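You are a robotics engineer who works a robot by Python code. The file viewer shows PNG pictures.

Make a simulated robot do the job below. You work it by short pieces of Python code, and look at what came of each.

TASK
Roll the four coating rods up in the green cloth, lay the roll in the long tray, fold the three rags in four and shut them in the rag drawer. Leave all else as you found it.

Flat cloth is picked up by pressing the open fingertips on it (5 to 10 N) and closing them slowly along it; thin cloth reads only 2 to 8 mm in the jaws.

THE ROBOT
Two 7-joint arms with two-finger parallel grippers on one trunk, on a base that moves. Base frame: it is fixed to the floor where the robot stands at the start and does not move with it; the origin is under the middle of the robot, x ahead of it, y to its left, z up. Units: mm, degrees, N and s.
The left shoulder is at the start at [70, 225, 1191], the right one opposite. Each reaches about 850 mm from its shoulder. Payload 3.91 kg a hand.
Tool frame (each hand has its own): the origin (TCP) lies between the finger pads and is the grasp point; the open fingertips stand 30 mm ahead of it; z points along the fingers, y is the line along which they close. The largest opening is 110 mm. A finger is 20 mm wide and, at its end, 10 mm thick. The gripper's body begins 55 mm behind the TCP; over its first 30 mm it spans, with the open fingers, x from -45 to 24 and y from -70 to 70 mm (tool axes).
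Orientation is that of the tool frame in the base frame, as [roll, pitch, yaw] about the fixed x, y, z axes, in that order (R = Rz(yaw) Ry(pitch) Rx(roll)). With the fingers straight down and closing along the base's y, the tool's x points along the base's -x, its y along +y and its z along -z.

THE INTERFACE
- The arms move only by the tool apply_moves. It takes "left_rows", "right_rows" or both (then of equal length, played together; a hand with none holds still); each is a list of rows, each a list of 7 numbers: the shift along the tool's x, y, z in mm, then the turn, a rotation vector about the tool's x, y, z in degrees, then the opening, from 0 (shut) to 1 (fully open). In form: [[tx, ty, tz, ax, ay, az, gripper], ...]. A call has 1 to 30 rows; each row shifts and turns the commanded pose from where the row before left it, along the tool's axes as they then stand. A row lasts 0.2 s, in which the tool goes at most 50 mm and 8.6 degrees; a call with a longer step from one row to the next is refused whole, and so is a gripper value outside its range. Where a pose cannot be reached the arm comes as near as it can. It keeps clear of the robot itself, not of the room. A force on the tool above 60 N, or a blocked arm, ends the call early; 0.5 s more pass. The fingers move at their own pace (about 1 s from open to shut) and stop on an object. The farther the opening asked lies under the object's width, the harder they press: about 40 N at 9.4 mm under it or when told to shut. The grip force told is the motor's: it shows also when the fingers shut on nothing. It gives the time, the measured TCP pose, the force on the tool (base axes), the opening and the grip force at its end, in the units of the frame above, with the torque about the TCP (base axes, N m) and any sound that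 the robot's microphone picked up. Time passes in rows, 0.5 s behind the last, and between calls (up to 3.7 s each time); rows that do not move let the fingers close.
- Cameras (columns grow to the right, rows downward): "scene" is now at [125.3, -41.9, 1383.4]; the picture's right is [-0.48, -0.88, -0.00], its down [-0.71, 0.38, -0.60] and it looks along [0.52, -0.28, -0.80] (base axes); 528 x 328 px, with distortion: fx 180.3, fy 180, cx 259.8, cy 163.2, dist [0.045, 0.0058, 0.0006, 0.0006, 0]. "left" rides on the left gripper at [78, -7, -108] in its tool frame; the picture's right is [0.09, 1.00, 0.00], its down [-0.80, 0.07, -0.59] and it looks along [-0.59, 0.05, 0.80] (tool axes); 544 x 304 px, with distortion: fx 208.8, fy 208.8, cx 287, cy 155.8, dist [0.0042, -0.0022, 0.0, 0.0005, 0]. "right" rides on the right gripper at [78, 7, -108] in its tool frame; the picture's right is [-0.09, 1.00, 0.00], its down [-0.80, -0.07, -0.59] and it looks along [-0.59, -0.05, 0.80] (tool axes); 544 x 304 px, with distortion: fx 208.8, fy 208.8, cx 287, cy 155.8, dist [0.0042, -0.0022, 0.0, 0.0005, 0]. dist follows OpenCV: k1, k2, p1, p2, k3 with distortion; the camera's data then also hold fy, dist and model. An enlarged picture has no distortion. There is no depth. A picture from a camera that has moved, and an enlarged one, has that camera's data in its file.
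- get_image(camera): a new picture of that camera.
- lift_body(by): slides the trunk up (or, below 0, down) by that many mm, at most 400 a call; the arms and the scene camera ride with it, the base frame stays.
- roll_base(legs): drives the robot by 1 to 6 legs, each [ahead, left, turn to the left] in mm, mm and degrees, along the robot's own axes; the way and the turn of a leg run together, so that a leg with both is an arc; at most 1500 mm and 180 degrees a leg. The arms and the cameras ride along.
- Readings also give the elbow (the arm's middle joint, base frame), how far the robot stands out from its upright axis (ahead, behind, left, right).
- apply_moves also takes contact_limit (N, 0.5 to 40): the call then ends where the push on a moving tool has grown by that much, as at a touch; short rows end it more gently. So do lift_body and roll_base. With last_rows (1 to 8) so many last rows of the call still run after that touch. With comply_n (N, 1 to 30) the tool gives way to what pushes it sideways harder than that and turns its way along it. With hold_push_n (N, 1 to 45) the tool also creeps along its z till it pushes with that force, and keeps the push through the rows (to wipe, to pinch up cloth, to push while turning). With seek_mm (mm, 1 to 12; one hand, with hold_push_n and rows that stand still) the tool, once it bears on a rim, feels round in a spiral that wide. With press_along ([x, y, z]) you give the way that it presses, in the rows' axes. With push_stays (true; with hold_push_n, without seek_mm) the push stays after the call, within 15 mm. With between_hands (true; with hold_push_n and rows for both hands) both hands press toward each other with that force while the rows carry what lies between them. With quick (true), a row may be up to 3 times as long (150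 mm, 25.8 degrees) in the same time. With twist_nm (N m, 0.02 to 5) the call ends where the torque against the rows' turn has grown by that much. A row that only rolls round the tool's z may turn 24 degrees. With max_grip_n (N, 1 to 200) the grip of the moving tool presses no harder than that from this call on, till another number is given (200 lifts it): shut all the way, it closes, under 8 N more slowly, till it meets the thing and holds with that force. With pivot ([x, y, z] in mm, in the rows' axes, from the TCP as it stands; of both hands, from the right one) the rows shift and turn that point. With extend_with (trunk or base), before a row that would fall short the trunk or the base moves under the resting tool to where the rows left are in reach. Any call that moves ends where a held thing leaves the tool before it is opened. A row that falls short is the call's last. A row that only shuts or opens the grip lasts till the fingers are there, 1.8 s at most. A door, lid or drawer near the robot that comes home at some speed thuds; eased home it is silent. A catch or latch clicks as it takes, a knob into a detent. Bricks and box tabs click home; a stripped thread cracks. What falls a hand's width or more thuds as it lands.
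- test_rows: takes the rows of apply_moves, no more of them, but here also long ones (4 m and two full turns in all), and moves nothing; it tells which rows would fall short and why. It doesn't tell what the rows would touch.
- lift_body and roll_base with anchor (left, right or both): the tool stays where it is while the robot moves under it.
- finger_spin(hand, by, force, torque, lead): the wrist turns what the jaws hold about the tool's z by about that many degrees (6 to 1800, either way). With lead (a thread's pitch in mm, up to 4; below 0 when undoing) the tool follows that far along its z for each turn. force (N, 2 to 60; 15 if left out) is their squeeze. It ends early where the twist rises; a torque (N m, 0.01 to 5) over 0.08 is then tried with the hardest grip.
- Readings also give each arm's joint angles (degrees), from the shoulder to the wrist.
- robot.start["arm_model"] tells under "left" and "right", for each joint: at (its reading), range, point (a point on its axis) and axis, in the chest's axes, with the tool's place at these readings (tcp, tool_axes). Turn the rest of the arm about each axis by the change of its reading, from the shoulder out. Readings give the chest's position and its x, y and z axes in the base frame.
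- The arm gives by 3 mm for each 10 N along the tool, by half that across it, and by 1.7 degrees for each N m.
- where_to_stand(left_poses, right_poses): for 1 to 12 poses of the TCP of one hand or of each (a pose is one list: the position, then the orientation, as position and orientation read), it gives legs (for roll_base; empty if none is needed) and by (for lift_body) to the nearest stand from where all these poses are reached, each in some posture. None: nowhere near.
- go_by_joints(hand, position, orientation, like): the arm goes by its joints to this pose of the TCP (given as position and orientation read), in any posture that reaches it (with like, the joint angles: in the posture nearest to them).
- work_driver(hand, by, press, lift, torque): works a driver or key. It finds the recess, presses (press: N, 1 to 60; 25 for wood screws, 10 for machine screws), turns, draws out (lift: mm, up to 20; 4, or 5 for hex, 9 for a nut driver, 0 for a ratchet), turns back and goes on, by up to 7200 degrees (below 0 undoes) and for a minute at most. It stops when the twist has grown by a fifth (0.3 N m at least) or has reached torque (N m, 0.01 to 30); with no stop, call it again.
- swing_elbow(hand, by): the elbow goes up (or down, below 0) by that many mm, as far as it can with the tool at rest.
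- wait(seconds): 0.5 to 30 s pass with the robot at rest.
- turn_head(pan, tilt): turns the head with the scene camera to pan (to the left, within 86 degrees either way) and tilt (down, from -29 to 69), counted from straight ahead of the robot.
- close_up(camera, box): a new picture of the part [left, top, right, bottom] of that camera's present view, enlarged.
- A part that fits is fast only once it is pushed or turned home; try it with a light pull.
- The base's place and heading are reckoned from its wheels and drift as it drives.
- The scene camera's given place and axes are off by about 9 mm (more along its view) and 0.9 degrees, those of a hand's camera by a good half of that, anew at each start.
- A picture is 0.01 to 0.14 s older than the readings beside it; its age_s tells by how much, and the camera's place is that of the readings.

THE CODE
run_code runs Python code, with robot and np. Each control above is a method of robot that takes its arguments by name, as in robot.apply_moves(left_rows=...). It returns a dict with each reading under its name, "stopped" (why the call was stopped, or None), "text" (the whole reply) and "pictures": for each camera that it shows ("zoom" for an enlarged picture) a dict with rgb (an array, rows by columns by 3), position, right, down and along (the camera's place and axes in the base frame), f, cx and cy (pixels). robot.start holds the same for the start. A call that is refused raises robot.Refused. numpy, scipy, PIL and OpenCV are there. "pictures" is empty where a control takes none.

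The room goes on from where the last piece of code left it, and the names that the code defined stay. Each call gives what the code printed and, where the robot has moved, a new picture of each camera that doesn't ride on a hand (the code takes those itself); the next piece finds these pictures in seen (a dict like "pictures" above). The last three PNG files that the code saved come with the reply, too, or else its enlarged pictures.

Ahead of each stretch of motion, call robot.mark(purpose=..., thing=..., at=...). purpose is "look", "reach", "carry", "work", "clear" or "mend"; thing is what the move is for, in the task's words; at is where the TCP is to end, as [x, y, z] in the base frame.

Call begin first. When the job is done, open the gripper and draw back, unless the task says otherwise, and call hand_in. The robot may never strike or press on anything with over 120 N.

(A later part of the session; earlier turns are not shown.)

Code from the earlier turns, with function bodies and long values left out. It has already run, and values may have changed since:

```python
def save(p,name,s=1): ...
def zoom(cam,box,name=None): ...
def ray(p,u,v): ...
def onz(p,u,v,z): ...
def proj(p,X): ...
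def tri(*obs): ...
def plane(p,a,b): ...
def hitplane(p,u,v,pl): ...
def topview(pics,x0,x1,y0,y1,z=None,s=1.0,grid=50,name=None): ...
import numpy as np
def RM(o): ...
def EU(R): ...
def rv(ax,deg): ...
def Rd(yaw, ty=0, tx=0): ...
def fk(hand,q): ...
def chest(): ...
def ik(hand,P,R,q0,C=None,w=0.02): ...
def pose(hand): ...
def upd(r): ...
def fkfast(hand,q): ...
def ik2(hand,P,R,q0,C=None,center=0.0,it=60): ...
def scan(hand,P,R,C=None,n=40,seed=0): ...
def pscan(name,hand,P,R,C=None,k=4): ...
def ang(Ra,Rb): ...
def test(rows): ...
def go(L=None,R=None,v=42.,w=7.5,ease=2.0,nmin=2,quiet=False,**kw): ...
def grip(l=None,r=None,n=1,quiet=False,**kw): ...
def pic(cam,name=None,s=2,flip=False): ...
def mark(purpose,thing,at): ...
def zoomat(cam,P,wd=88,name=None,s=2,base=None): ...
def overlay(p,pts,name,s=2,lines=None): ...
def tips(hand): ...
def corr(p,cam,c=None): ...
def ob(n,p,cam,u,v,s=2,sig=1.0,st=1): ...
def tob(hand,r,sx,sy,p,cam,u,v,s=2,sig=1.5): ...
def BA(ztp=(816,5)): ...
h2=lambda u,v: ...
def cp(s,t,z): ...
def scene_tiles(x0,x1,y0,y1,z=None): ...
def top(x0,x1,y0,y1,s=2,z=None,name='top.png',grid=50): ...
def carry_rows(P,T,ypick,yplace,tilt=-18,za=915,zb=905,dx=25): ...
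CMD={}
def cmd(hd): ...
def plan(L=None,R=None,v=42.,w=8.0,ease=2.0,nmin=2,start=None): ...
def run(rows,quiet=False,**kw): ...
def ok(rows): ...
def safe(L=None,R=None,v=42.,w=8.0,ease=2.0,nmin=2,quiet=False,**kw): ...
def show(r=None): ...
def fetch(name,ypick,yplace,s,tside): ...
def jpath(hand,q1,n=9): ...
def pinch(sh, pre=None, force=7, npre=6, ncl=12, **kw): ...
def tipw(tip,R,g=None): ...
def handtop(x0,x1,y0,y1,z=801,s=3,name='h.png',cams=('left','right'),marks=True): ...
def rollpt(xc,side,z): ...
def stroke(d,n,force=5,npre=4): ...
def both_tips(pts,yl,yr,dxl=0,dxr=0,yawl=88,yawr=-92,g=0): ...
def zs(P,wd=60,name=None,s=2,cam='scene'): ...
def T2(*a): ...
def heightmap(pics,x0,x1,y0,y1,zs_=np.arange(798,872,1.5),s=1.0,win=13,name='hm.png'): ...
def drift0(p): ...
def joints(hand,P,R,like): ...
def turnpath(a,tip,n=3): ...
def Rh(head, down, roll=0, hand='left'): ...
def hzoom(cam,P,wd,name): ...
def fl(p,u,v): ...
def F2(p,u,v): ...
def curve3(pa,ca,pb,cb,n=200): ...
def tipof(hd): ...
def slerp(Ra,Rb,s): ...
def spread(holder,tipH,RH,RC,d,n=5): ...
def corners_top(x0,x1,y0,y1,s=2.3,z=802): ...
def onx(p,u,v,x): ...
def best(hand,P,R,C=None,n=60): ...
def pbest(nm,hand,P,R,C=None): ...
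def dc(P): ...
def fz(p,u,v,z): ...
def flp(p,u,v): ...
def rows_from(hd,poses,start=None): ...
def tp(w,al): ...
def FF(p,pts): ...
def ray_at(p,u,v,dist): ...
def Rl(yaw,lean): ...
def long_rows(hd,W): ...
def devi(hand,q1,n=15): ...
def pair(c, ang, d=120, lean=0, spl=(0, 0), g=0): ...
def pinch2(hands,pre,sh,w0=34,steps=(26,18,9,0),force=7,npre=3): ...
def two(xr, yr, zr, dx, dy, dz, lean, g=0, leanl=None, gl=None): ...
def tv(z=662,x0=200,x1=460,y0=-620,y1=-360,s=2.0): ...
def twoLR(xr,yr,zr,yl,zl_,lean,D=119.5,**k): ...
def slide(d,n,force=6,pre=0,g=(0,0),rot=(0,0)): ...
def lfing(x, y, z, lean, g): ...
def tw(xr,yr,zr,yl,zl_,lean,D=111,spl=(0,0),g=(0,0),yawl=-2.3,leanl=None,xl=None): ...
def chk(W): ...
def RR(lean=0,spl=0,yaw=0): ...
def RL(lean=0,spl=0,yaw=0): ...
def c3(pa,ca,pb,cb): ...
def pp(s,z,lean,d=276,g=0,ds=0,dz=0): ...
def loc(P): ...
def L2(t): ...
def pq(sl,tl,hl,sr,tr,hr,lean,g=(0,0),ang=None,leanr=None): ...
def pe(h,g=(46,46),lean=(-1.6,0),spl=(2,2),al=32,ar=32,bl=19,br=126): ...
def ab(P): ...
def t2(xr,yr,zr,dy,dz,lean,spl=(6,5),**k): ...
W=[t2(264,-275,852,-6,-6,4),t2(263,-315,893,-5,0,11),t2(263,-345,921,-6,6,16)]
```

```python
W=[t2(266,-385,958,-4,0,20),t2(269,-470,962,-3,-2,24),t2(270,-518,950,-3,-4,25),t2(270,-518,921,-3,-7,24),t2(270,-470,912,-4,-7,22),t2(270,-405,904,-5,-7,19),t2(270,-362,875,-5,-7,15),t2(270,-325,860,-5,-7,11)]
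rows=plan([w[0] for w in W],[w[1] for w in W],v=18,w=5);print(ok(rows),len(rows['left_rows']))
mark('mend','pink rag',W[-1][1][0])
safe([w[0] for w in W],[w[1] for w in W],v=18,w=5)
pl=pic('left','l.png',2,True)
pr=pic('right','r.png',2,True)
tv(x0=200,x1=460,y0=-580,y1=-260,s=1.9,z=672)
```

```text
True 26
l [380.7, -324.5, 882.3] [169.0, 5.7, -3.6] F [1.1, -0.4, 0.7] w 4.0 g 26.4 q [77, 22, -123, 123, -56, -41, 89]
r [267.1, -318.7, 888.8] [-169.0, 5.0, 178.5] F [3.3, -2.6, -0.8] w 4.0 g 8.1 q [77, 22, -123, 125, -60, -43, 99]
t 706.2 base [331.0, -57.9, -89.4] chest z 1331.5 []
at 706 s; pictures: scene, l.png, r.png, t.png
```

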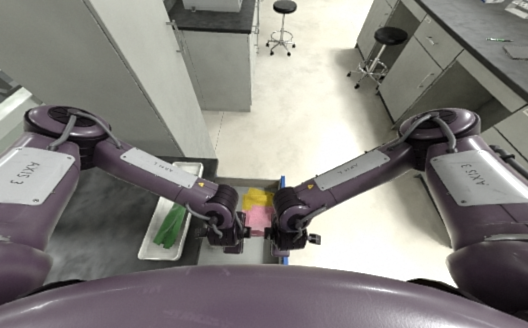

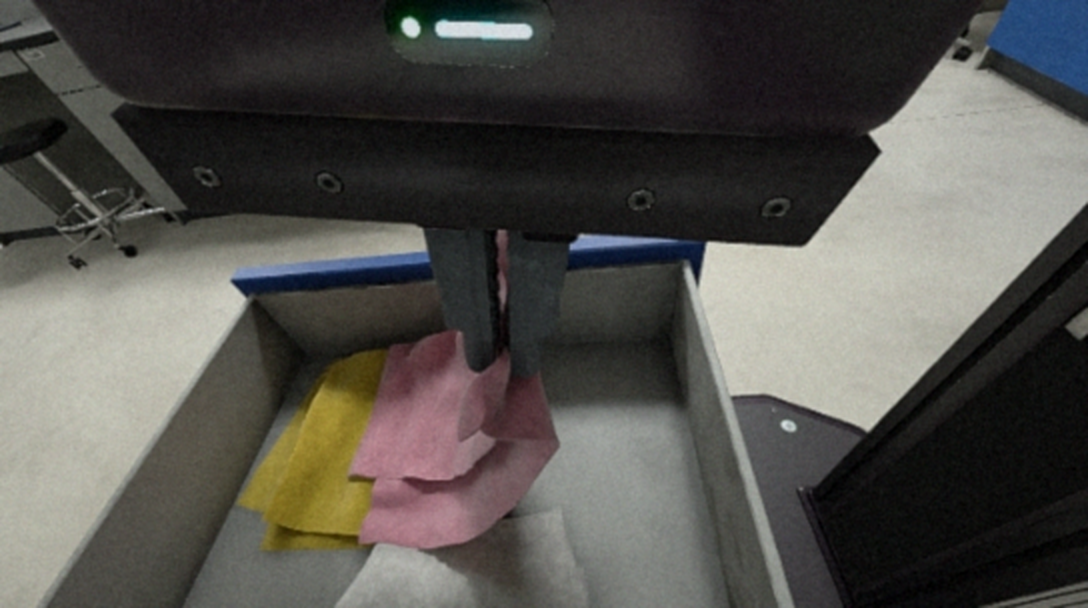

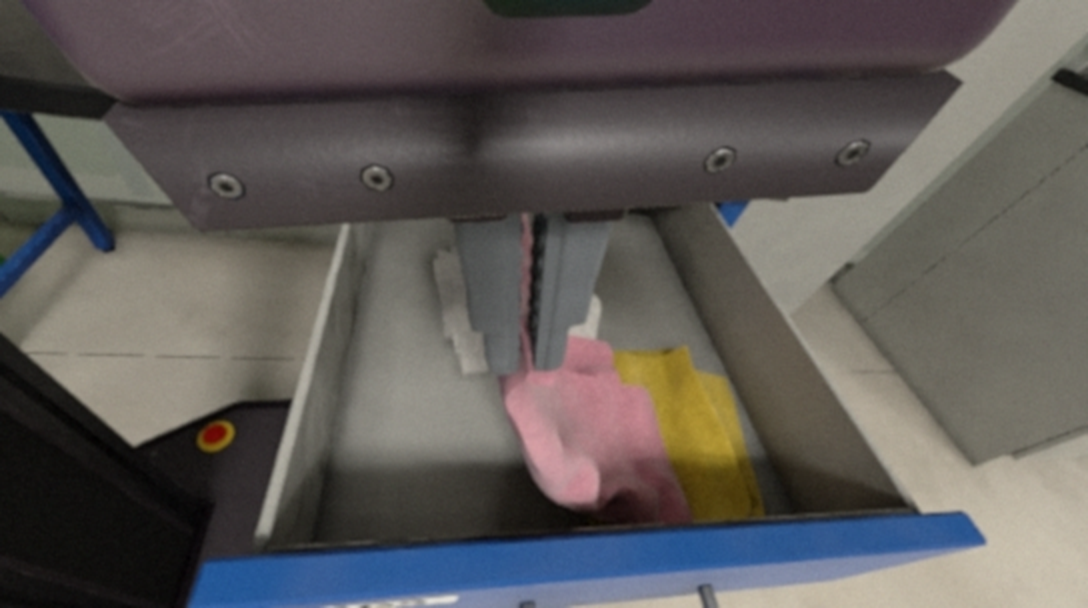

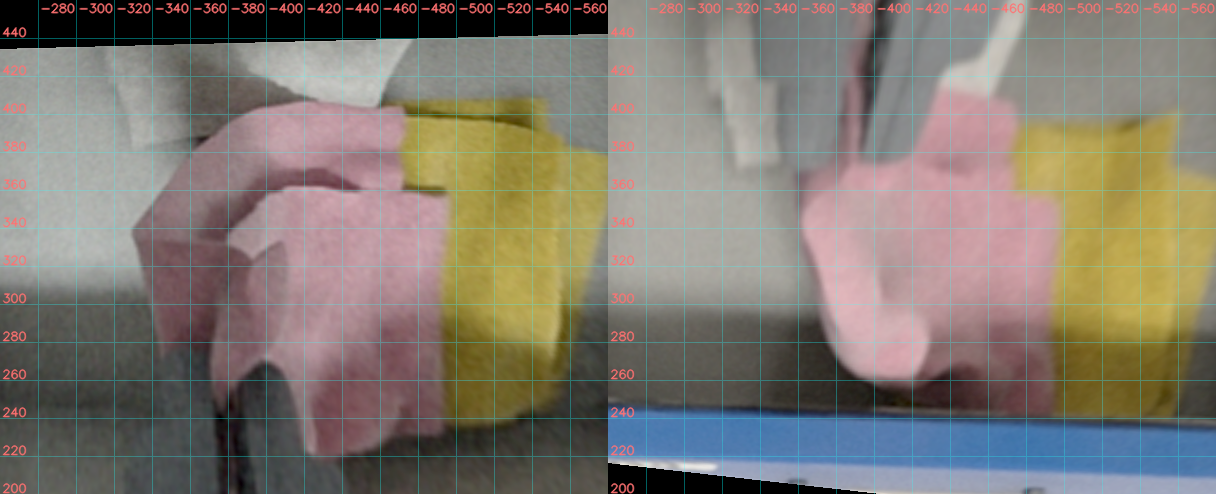

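```python
W=[t2(274,-305,874,-5,-7,10),t2(277,-286,884,-5,-7,8)]
mark('work','pink rag',W[-1][1][0])
safe([w[0] for w in W],[w[1] for w in W],v=10,w=5)
pl=pic('left','l.png',2,True)
pr=pic('right','r.png',2,True)
tv(x0=200,x1=460,y0=-560,y1=-240,s=1.9,z=670)
```

```text
l [388.0, -287.6, 906.2] [171.7, 5.9, -3.3] F [1.5, 0.7, 0.4] w 4.0 g 26.9 q [78, 21, -122, 130, -62, -41, 99]
r [273.9, -281.2, 913.7] [-171.8, 5.0, 178.3] F [1.0, -0.8, -0.6] w 4.0 g 7.6 q [78, 18, -120, 131, -69, -41, 112]
t 708.2 base [331.0, -57.9, -89.4] chest z 1330.4 []
at 708 s; pictures: scene, l.png, r.png, t.png
```

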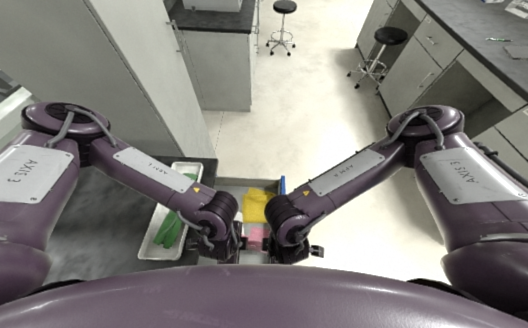

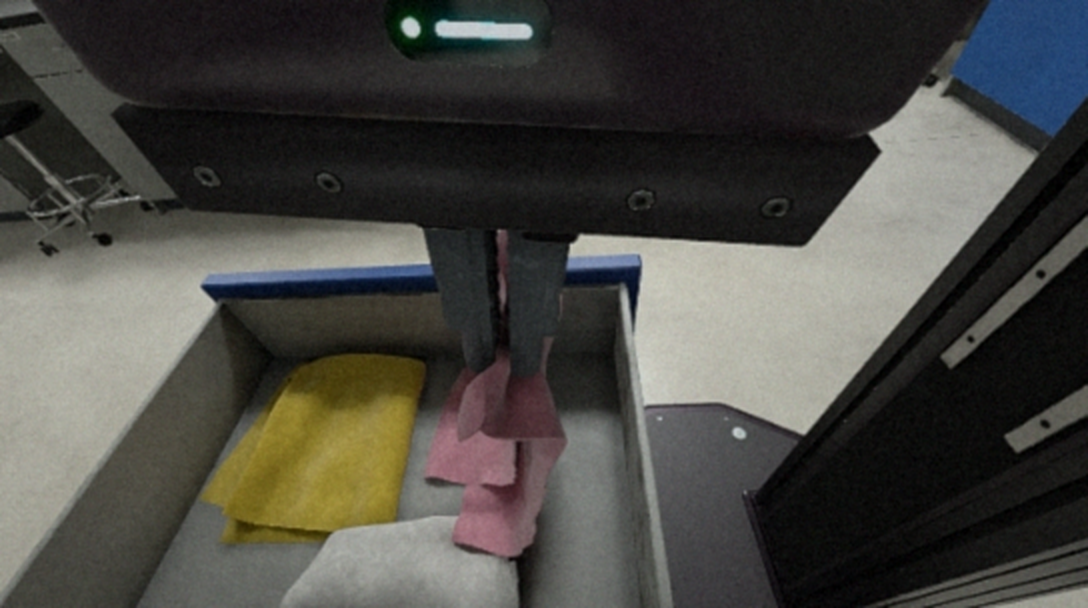

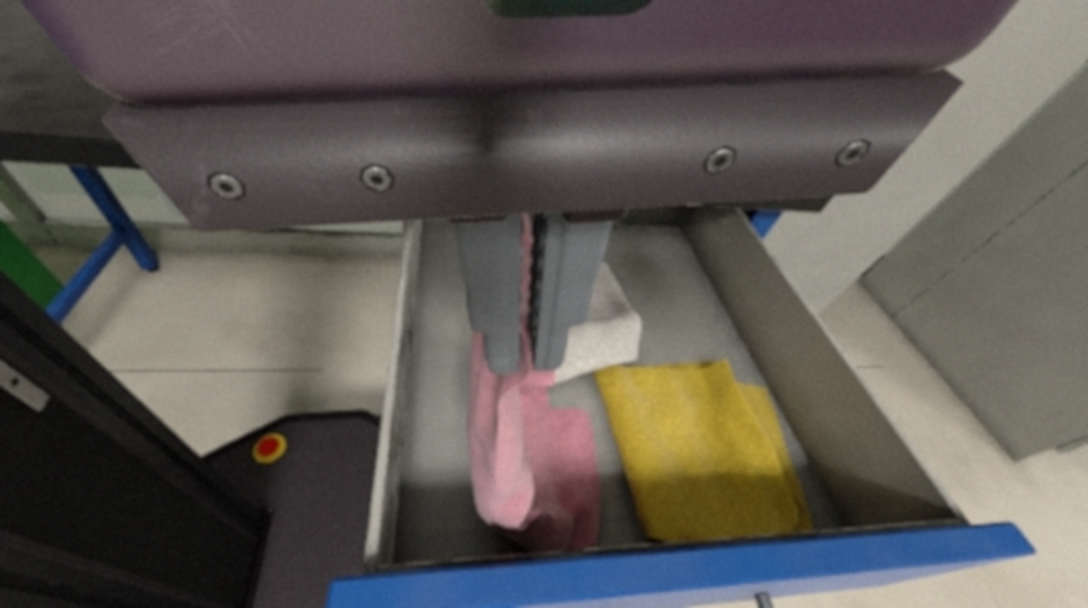

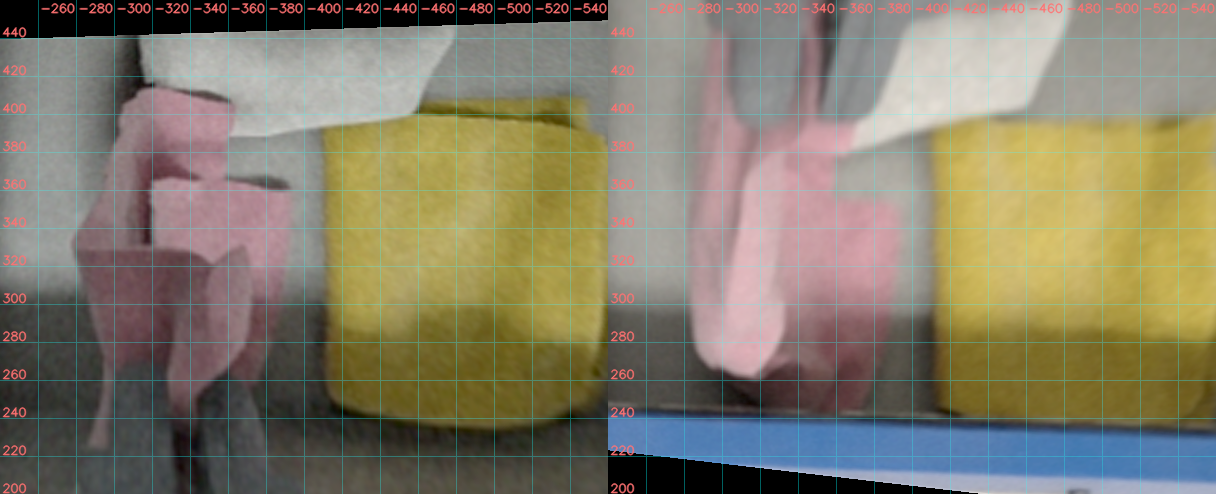

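```python
W=[t2(273,-270,838,-5,-6,2,spl=(6,4)),t2(268,-254,797,-4,-5,-6,spl=(5,2)),t2(266,-268,752,-3,-4,-14,spl=(5,1)),t2(264,-297,713,-2,-2,-14,spl=(4,0)),t2(263,-318,688,-1,0,-8,spl=(3,0)),t2(263,-326,677,-1,0,-3,spl=(3,0))]
rows=plan([w[0] for w in W],[w[1] for w in W],v=15,w=5);print(ok(rows),len(rows['left_rows']))
mark('work','pink rag',W[-1][1][0])
safe([w[0] for w in W],[w[1] for w in W],v=15,w=5)
pl=pic('left','l.png',2,True)
pr=pic('right',None,2,True)
z=zs([330,-330,670],130,'z.png',2)
tv(x0=200,x1=460,y0=-480,y1=-200,s=2,z=668)
```

```text
True 18
l [373.1, -329.3, 706.5] [-176.9, 2.8, -1.9] F [0.2, 0.2, 2.6] w 4.0 g 26.4 q [57, 12, -127, 82, -41, -23, 66]
r [262.4, -328.2, 707.0] [177.1, 0.2, 177.7] F [2.5, -1.7, -0.7] w 4.0 g 7.5 q [57, 16, -126, 84, -43, -25, 70]
t 713.1 base [331.0, -57.9, -89.4] chest z 1331.3 []
at 713 s; pictures: scene, l.png, z.png, t.png
```

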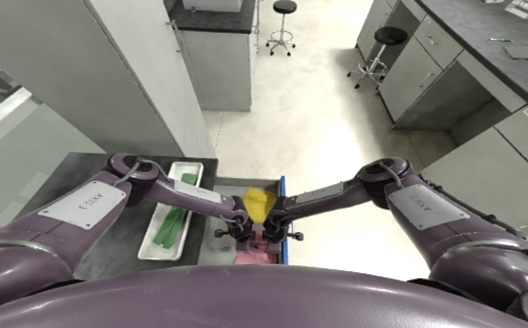

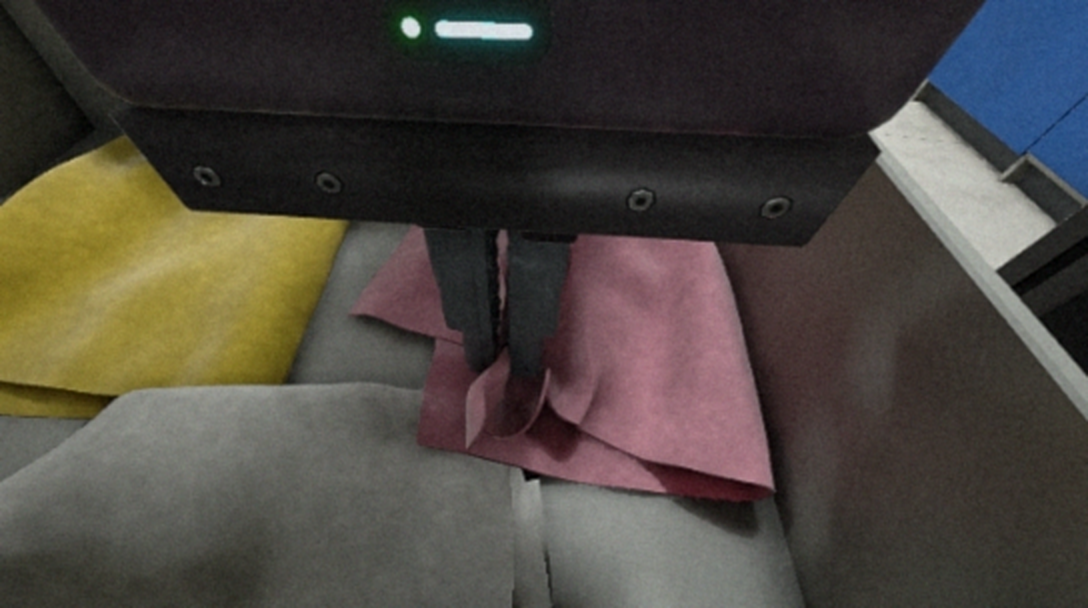

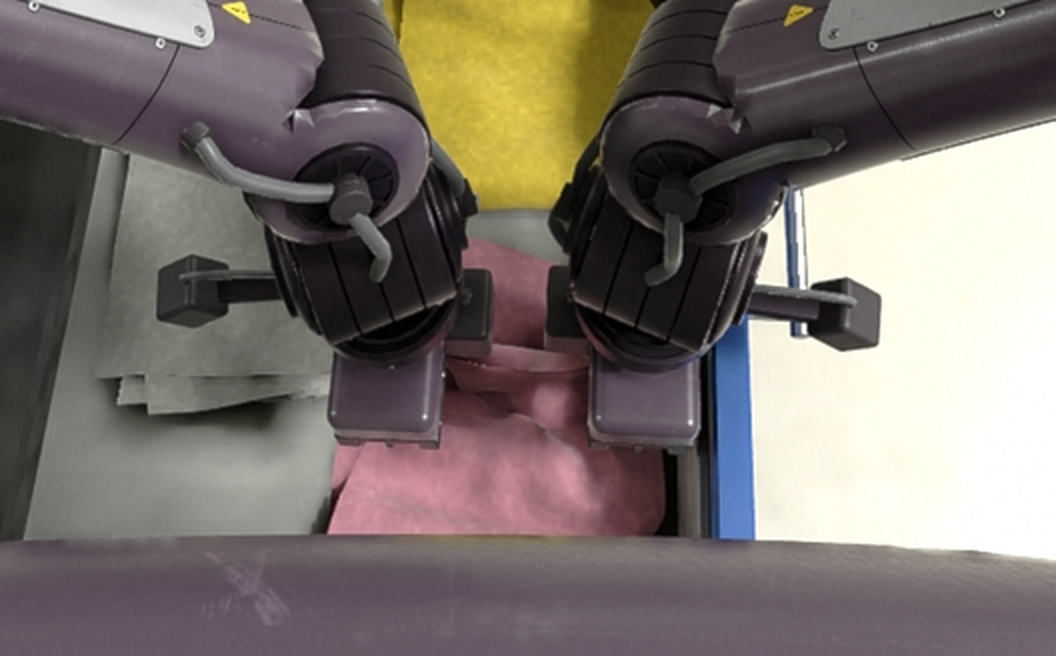

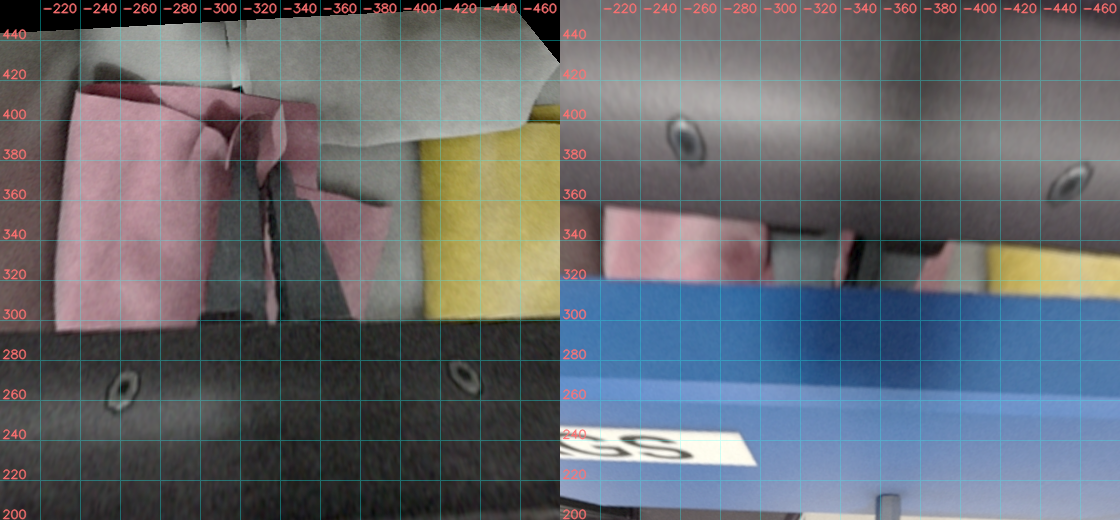

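```python
Ws=[t2(263,-327,674,-1,0,-3,spl=(3,0),g=(10,10)),t2(263,-331,673,-1,0,-3,spl=(3,0),g=(24,24)),t2(263,-338,673,-1,0,-2,spl=(3,0),g=(38,38)),t2(263,-345,673,-1,0,-1,spl=(3,0),g=(52,52)),t2(263,-350,673,-1,0,0,spl=(3,0),g=(56,56)),t2(263,-352,673,-1,0,0,spl=(3,0),g=(56,56))]
mark('clear','pink rag',Ws[-1][1][0])
run({'left_rows':rows_from('left',[w[0] for w in Ws]),'right_rows':rows_from('right',[w[1] for w in Ws])})
CMD.clear()
pl=pic('left','l.png',2,True)
zl=hzoom('left',tipof('left')+[5,5,-5],150,'zl.png')
z=zs([320,-330,670],100,'z.png',2)
```

```text
l [372.2, -353.3, 702.7] [179.9, 3.0, -2.5] F [1.2, 1.0, 1.5] w 55.7 g 0.1 q [56, 12, -125, 80, -40, -24, 63]
r [263.4, -352.9, 703.6] [179.8, -0.1, 177.7] F [-0.5, 0.4, -1.4] w 56.0 g 0.1 q [57, 15, -125, 82, -42, -26, 69]
t 714.7 base [331.0, -57.9, -89.4] chest z 1331.4 []
at 715 s; pictures: scene, l.png, zl.png, z.png
```

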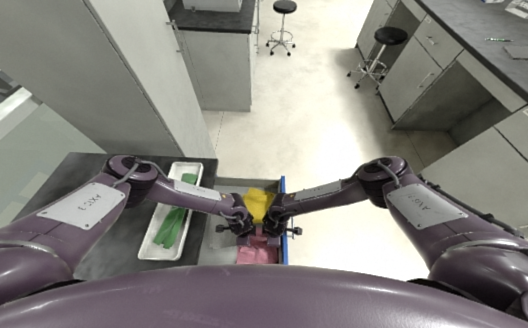

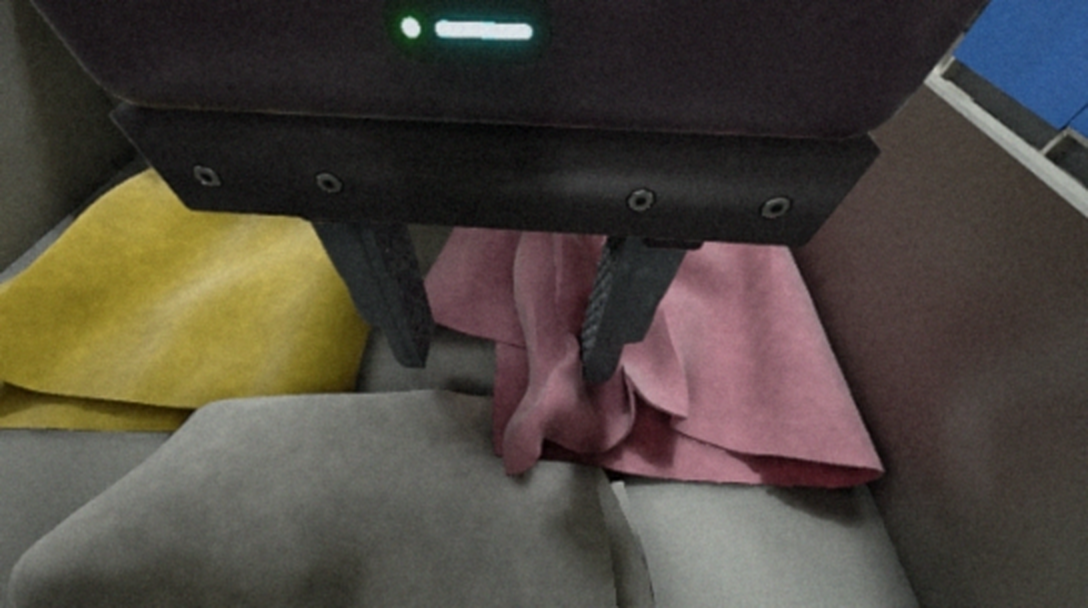

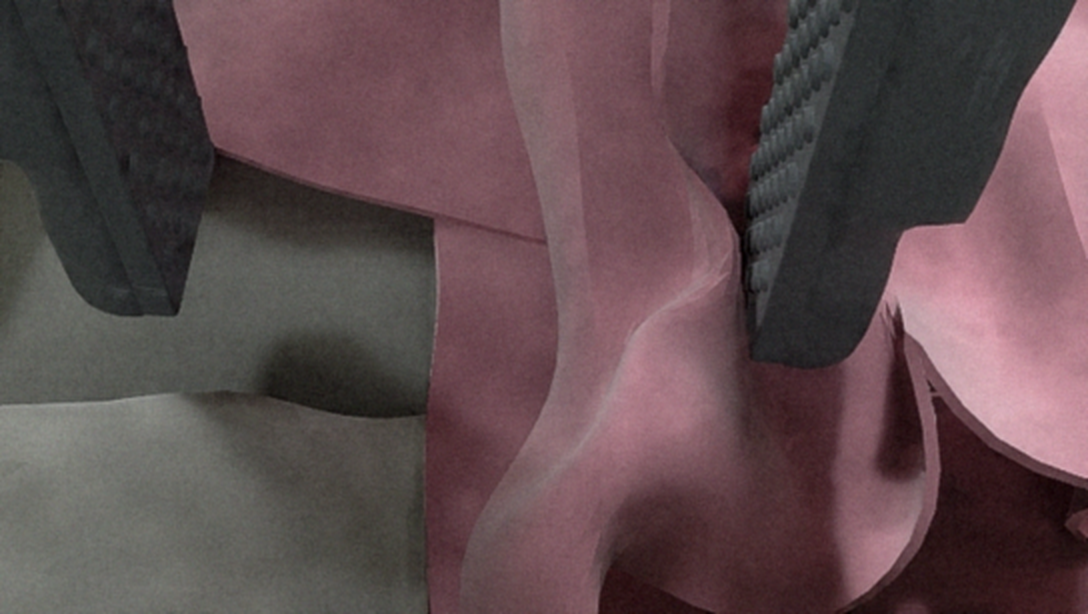

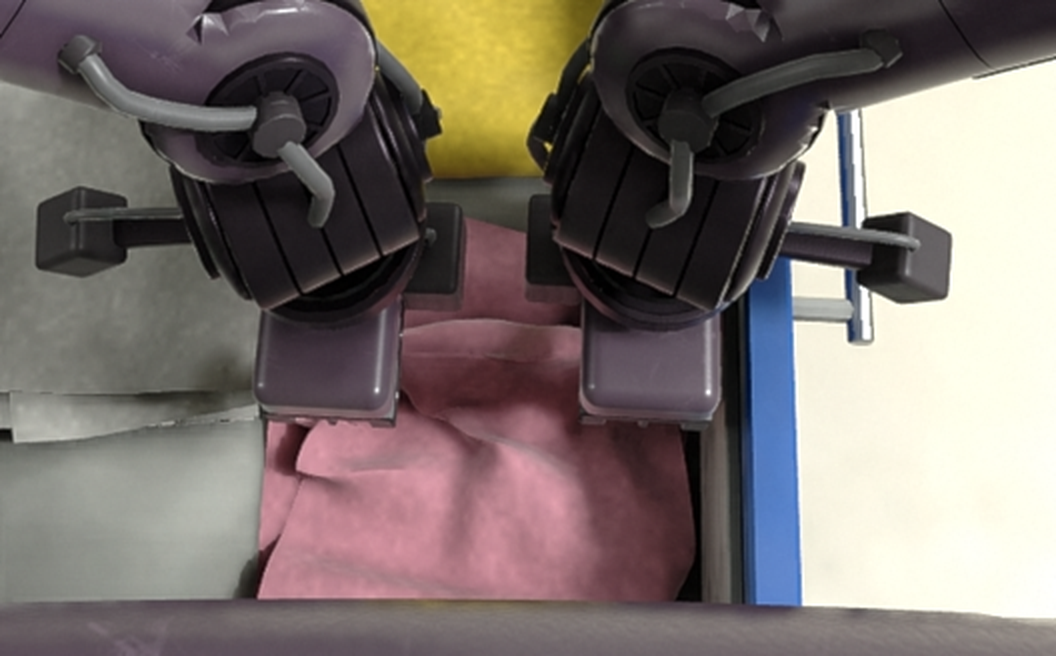

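```python
def fing(hd,x,y,z,lean,g,spl=0):
    a=np.radians(-2.3);u=np.array([np.cos(a),np.sin(a),0]);v=np.array([-u[1],u[0],0])
    R=rv(u,-lean)@(rv(v,spl)@Rd(-2.3) if hd=='left' else rv(v,-spl)@Rd(177.7))
    ax=R[:,1]*np.sign(R[1,1])
    return tipw(np.array([x,y,z])-ax*g/2,R,g)
Lw=[fing('left',372,-330,671.5,3,54,3),fing('left',374,-345,671,7,48,3),fing('left',376,-364,671,10,42,3)]
Rw=[fing('right',264,-329,671.5,3,54),fing('right',264,-343,671,7,48),fing('right',263,-358,671,10,42)]
mark('work','pink rag',Rw[-1][0])
safe(Lw,Rw,v=7,w=3)
pl=pic('left','l.png',2,True)
zl=hzoom('left',tipof('left')+[5,20,-5],150,'zl.png')
z=zs([320,-330,670],100,'z.png',2)
```

```text
l [377.2, -379.7, 704.3] [170.3, 2.9, -3.0] F [1.5, 0.1, 0.6] w 42.8 g 0.5 q [57, 14, -128, 82, -33, -33, 60]
r [262.1, -372.9, 703.3] [-169.9, 0.0, 177.7] F [1.8, -1.4, -0.2] w 42.2 g 0.0 q [56, 15, -127, 83, -36, -37, 67]
t 716.5 base [331.0, -57.9, -89.4] chest z 1331.4 []
at 717 s; pictures: scene, l.png, zl.png, z.png
```

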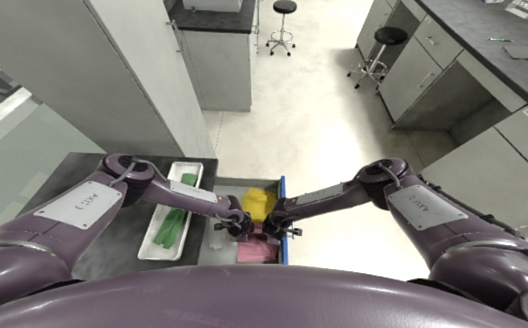

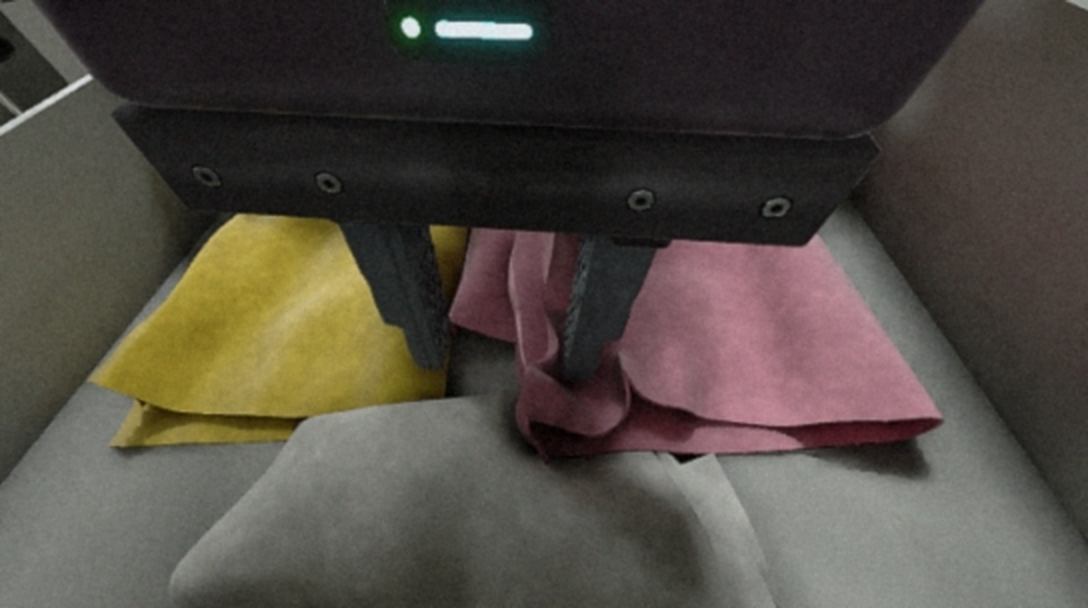

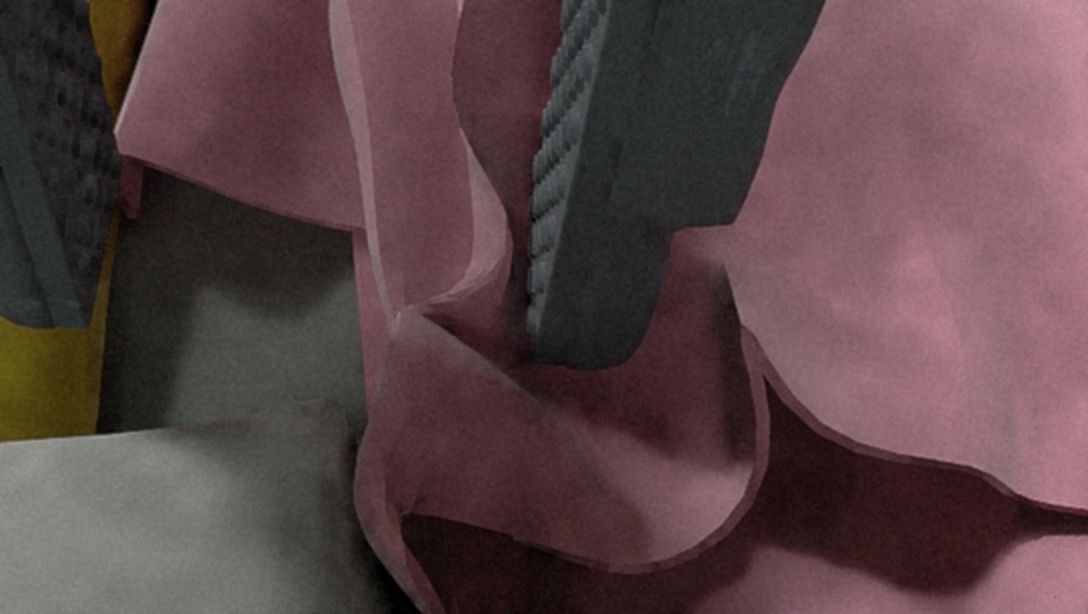

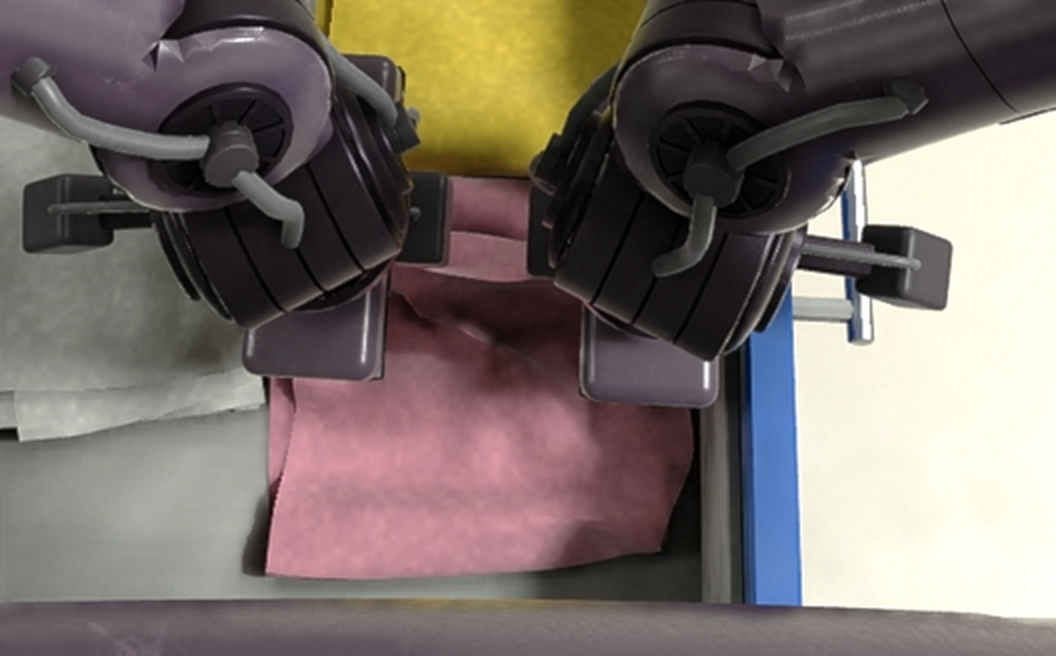

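```python
Pl,Rl_=pose('left');Pr,Rr_=pose('right')
e=tw(255,-335,790,-335,790,0,xl=410,spl=(4,2),g=(42,42))
mark('clear','pink rag',e[1][0])
safe([(Pl+[0,4,28],Rl_,42),e[0]],[(Pr+[0,4,28],Rr_,42),e[1]],v=24,w=5)
pl=pic('left','l.png',2,True)
pr=pic('right',None,2,True)
zl=hzoom('left',[345,-345,670],150,'zl.png')
z=zs([330,-350,670],110,'z.png',2)
```

```text
l [412.7, -335.2, 820.3] [-179.9, 4.1, -2.3] F [1.0, -0.1, 0.9] w 42.8 g 0.2 q [68, 29, -120, 110, -52, -30, 72]
r [254.7, -334.6, 819.9] [-179.9, 1.8, 177.6] F [1.8, -1.1, -1.1] w 42.2 g 0.1 q [67, 26, -118, 109, -56, -32, 80]
t 719.3 base [331.0, -57.9, -89.4] chest z 1330.3 []
at 719 s; pictures: scene, l.png, zl.png, z.png
```

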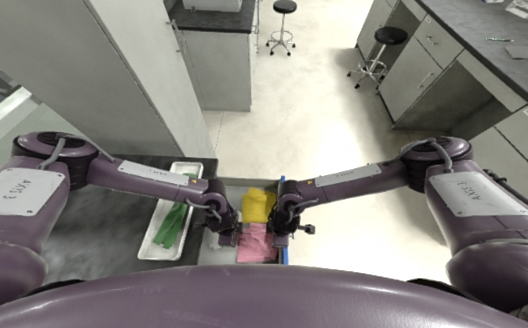

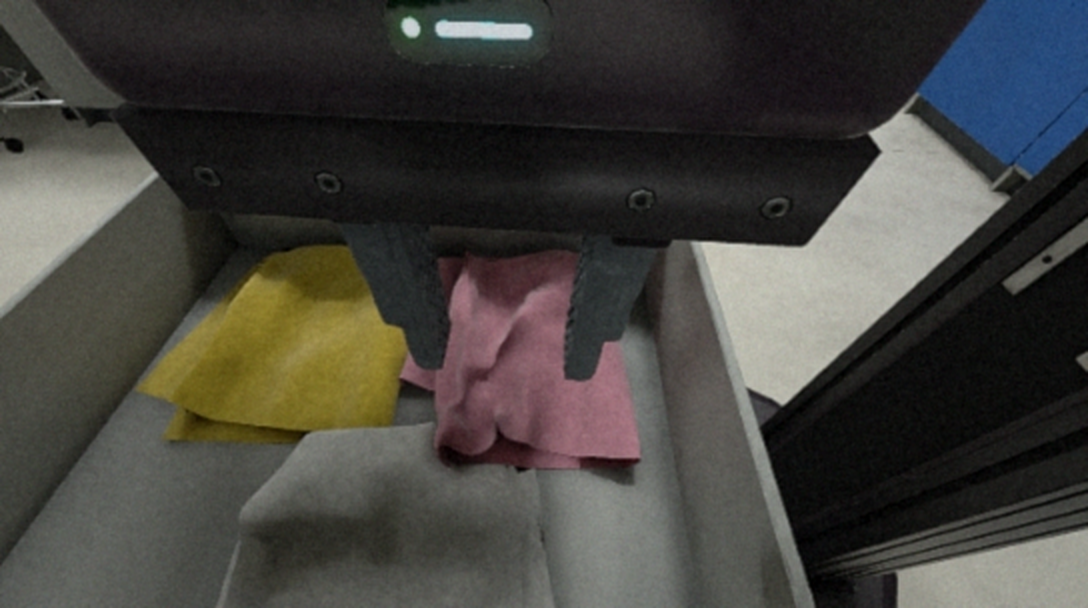

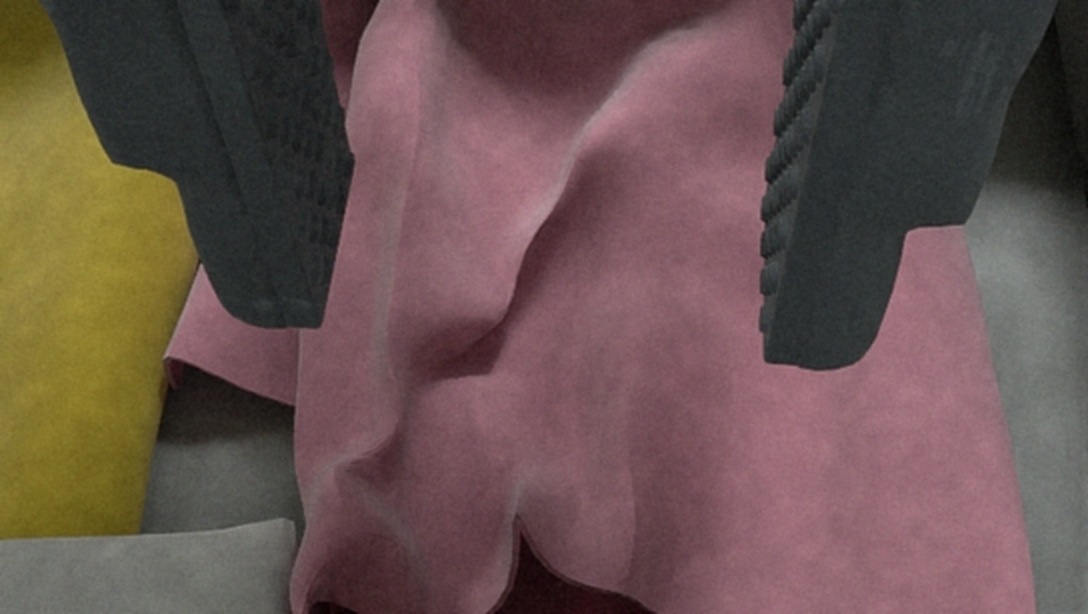

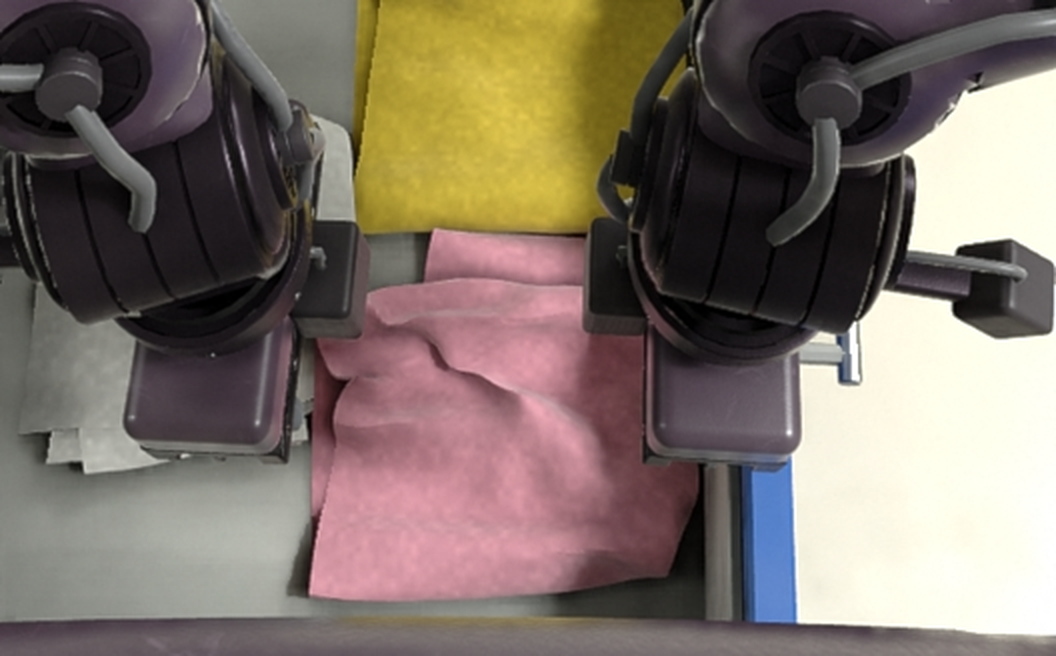

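```python
zl=hzoom('left',[335,-335,670],190,'zl.png');zr=hzoom('right',[310,-335,670],190,'zr.png')
zA=zs([330,-335,670],100)
H_,C_=heightmap2([zA,zl,zr],230,425,-420,-240,zs_=np.arange(657,705,1.2),name='hm.png')
```

```text
at 719 s; pictures: zl.png, zr.png, hm.png
```

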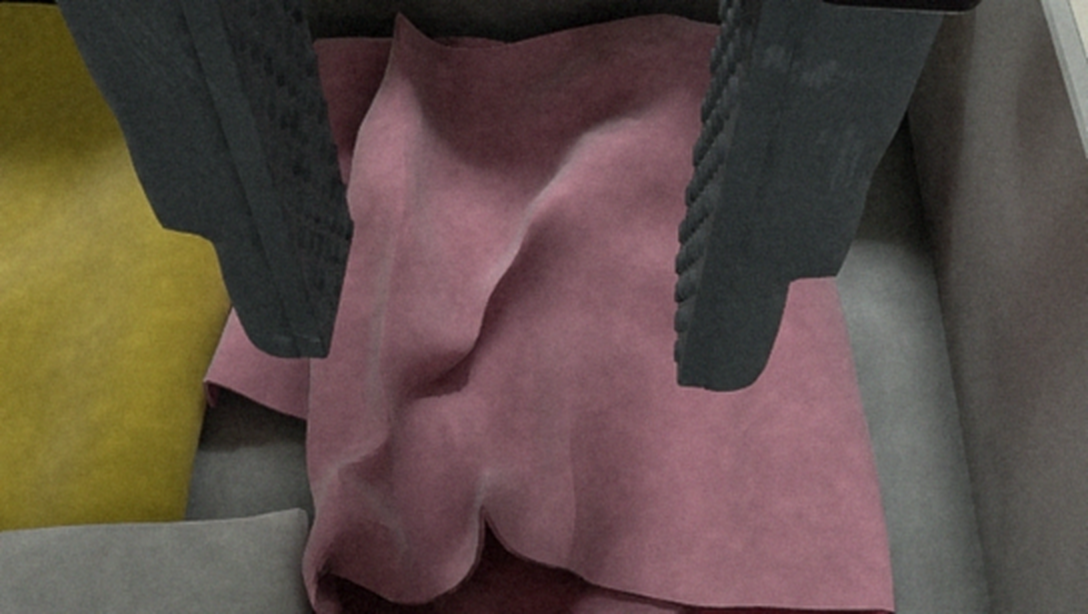

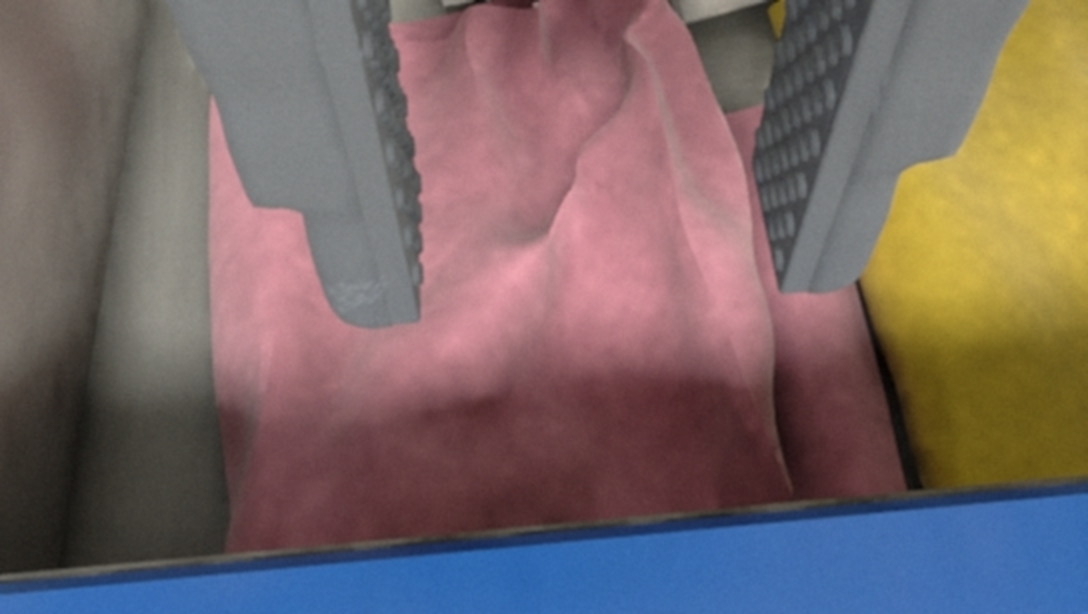

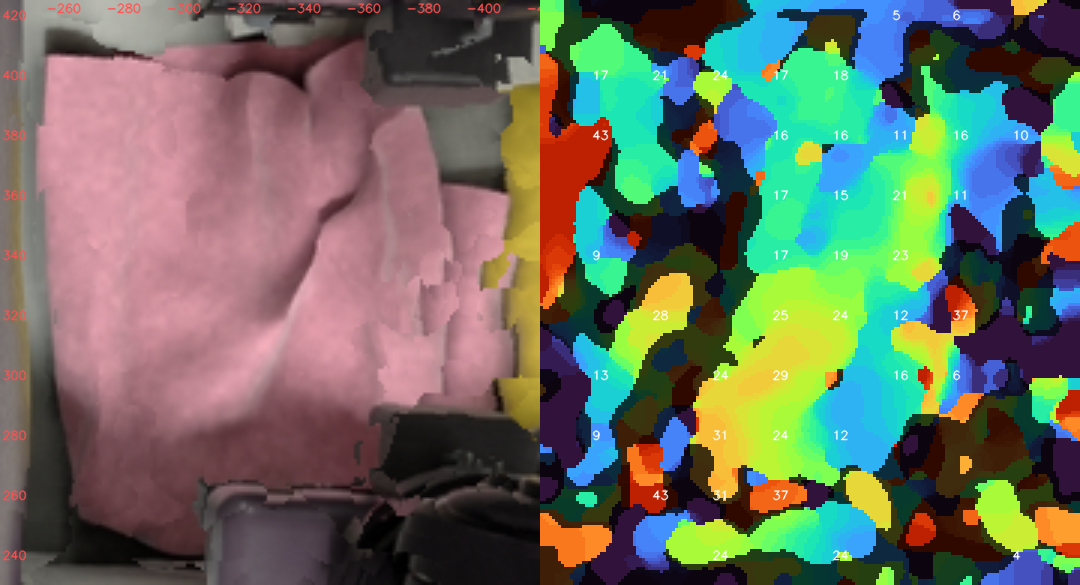

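```python
W=[tw(263,-326,725,-328,725,0,xl=385,spl=(3,0),g=(72,72)),tw(265,-325,676,-326,676,0,xl=378,spl=(2,0),g=(80,80))]
mark('work','pink rag',W[-1][1][0]-[0,10,10])
safe([w[0] for w in W],[w[1] for w in W],v=22,w=5,quiet=True)
rows={}
for hd in ('left','right'):
    P,R=pose(hd);dl=R.T@np.array([0,-4.,0])
    rows[hd+'_rows']=[[0,0,0,0,0,0,80/110]]*7+[[*map(float,dl),0,0,0,g/110] for g in (88,96,104)]+[[0,0,0,0,0,0,104/110]]*2
run(rows,hold_push_n=7)
CMD.clear()
pl=pic('left','l.png',2,True)
z=zs([330,-350,670],110,'z.png',2)
```

```text
l [378.7, -338.2, 694.1] [180.0, 2.0, -2.4] F [1.0, 0.5, 2.2] w 103.5 g 0.2 q [54, 13, -124, 80, -40, -27, 62]
r [265.5, -336.8, 698.5] [-179.7, -0.2, 177.9] F [0.9, 0.8, -1.3] w 104.3 g 0.1 q [54, 15, -124, 82, -42, -29, 68]
t 724.0 base [331.0, -57.9, -89.4] chest z 1331.8 []
at 724 s; pictures: scene, l.png, z.png
```

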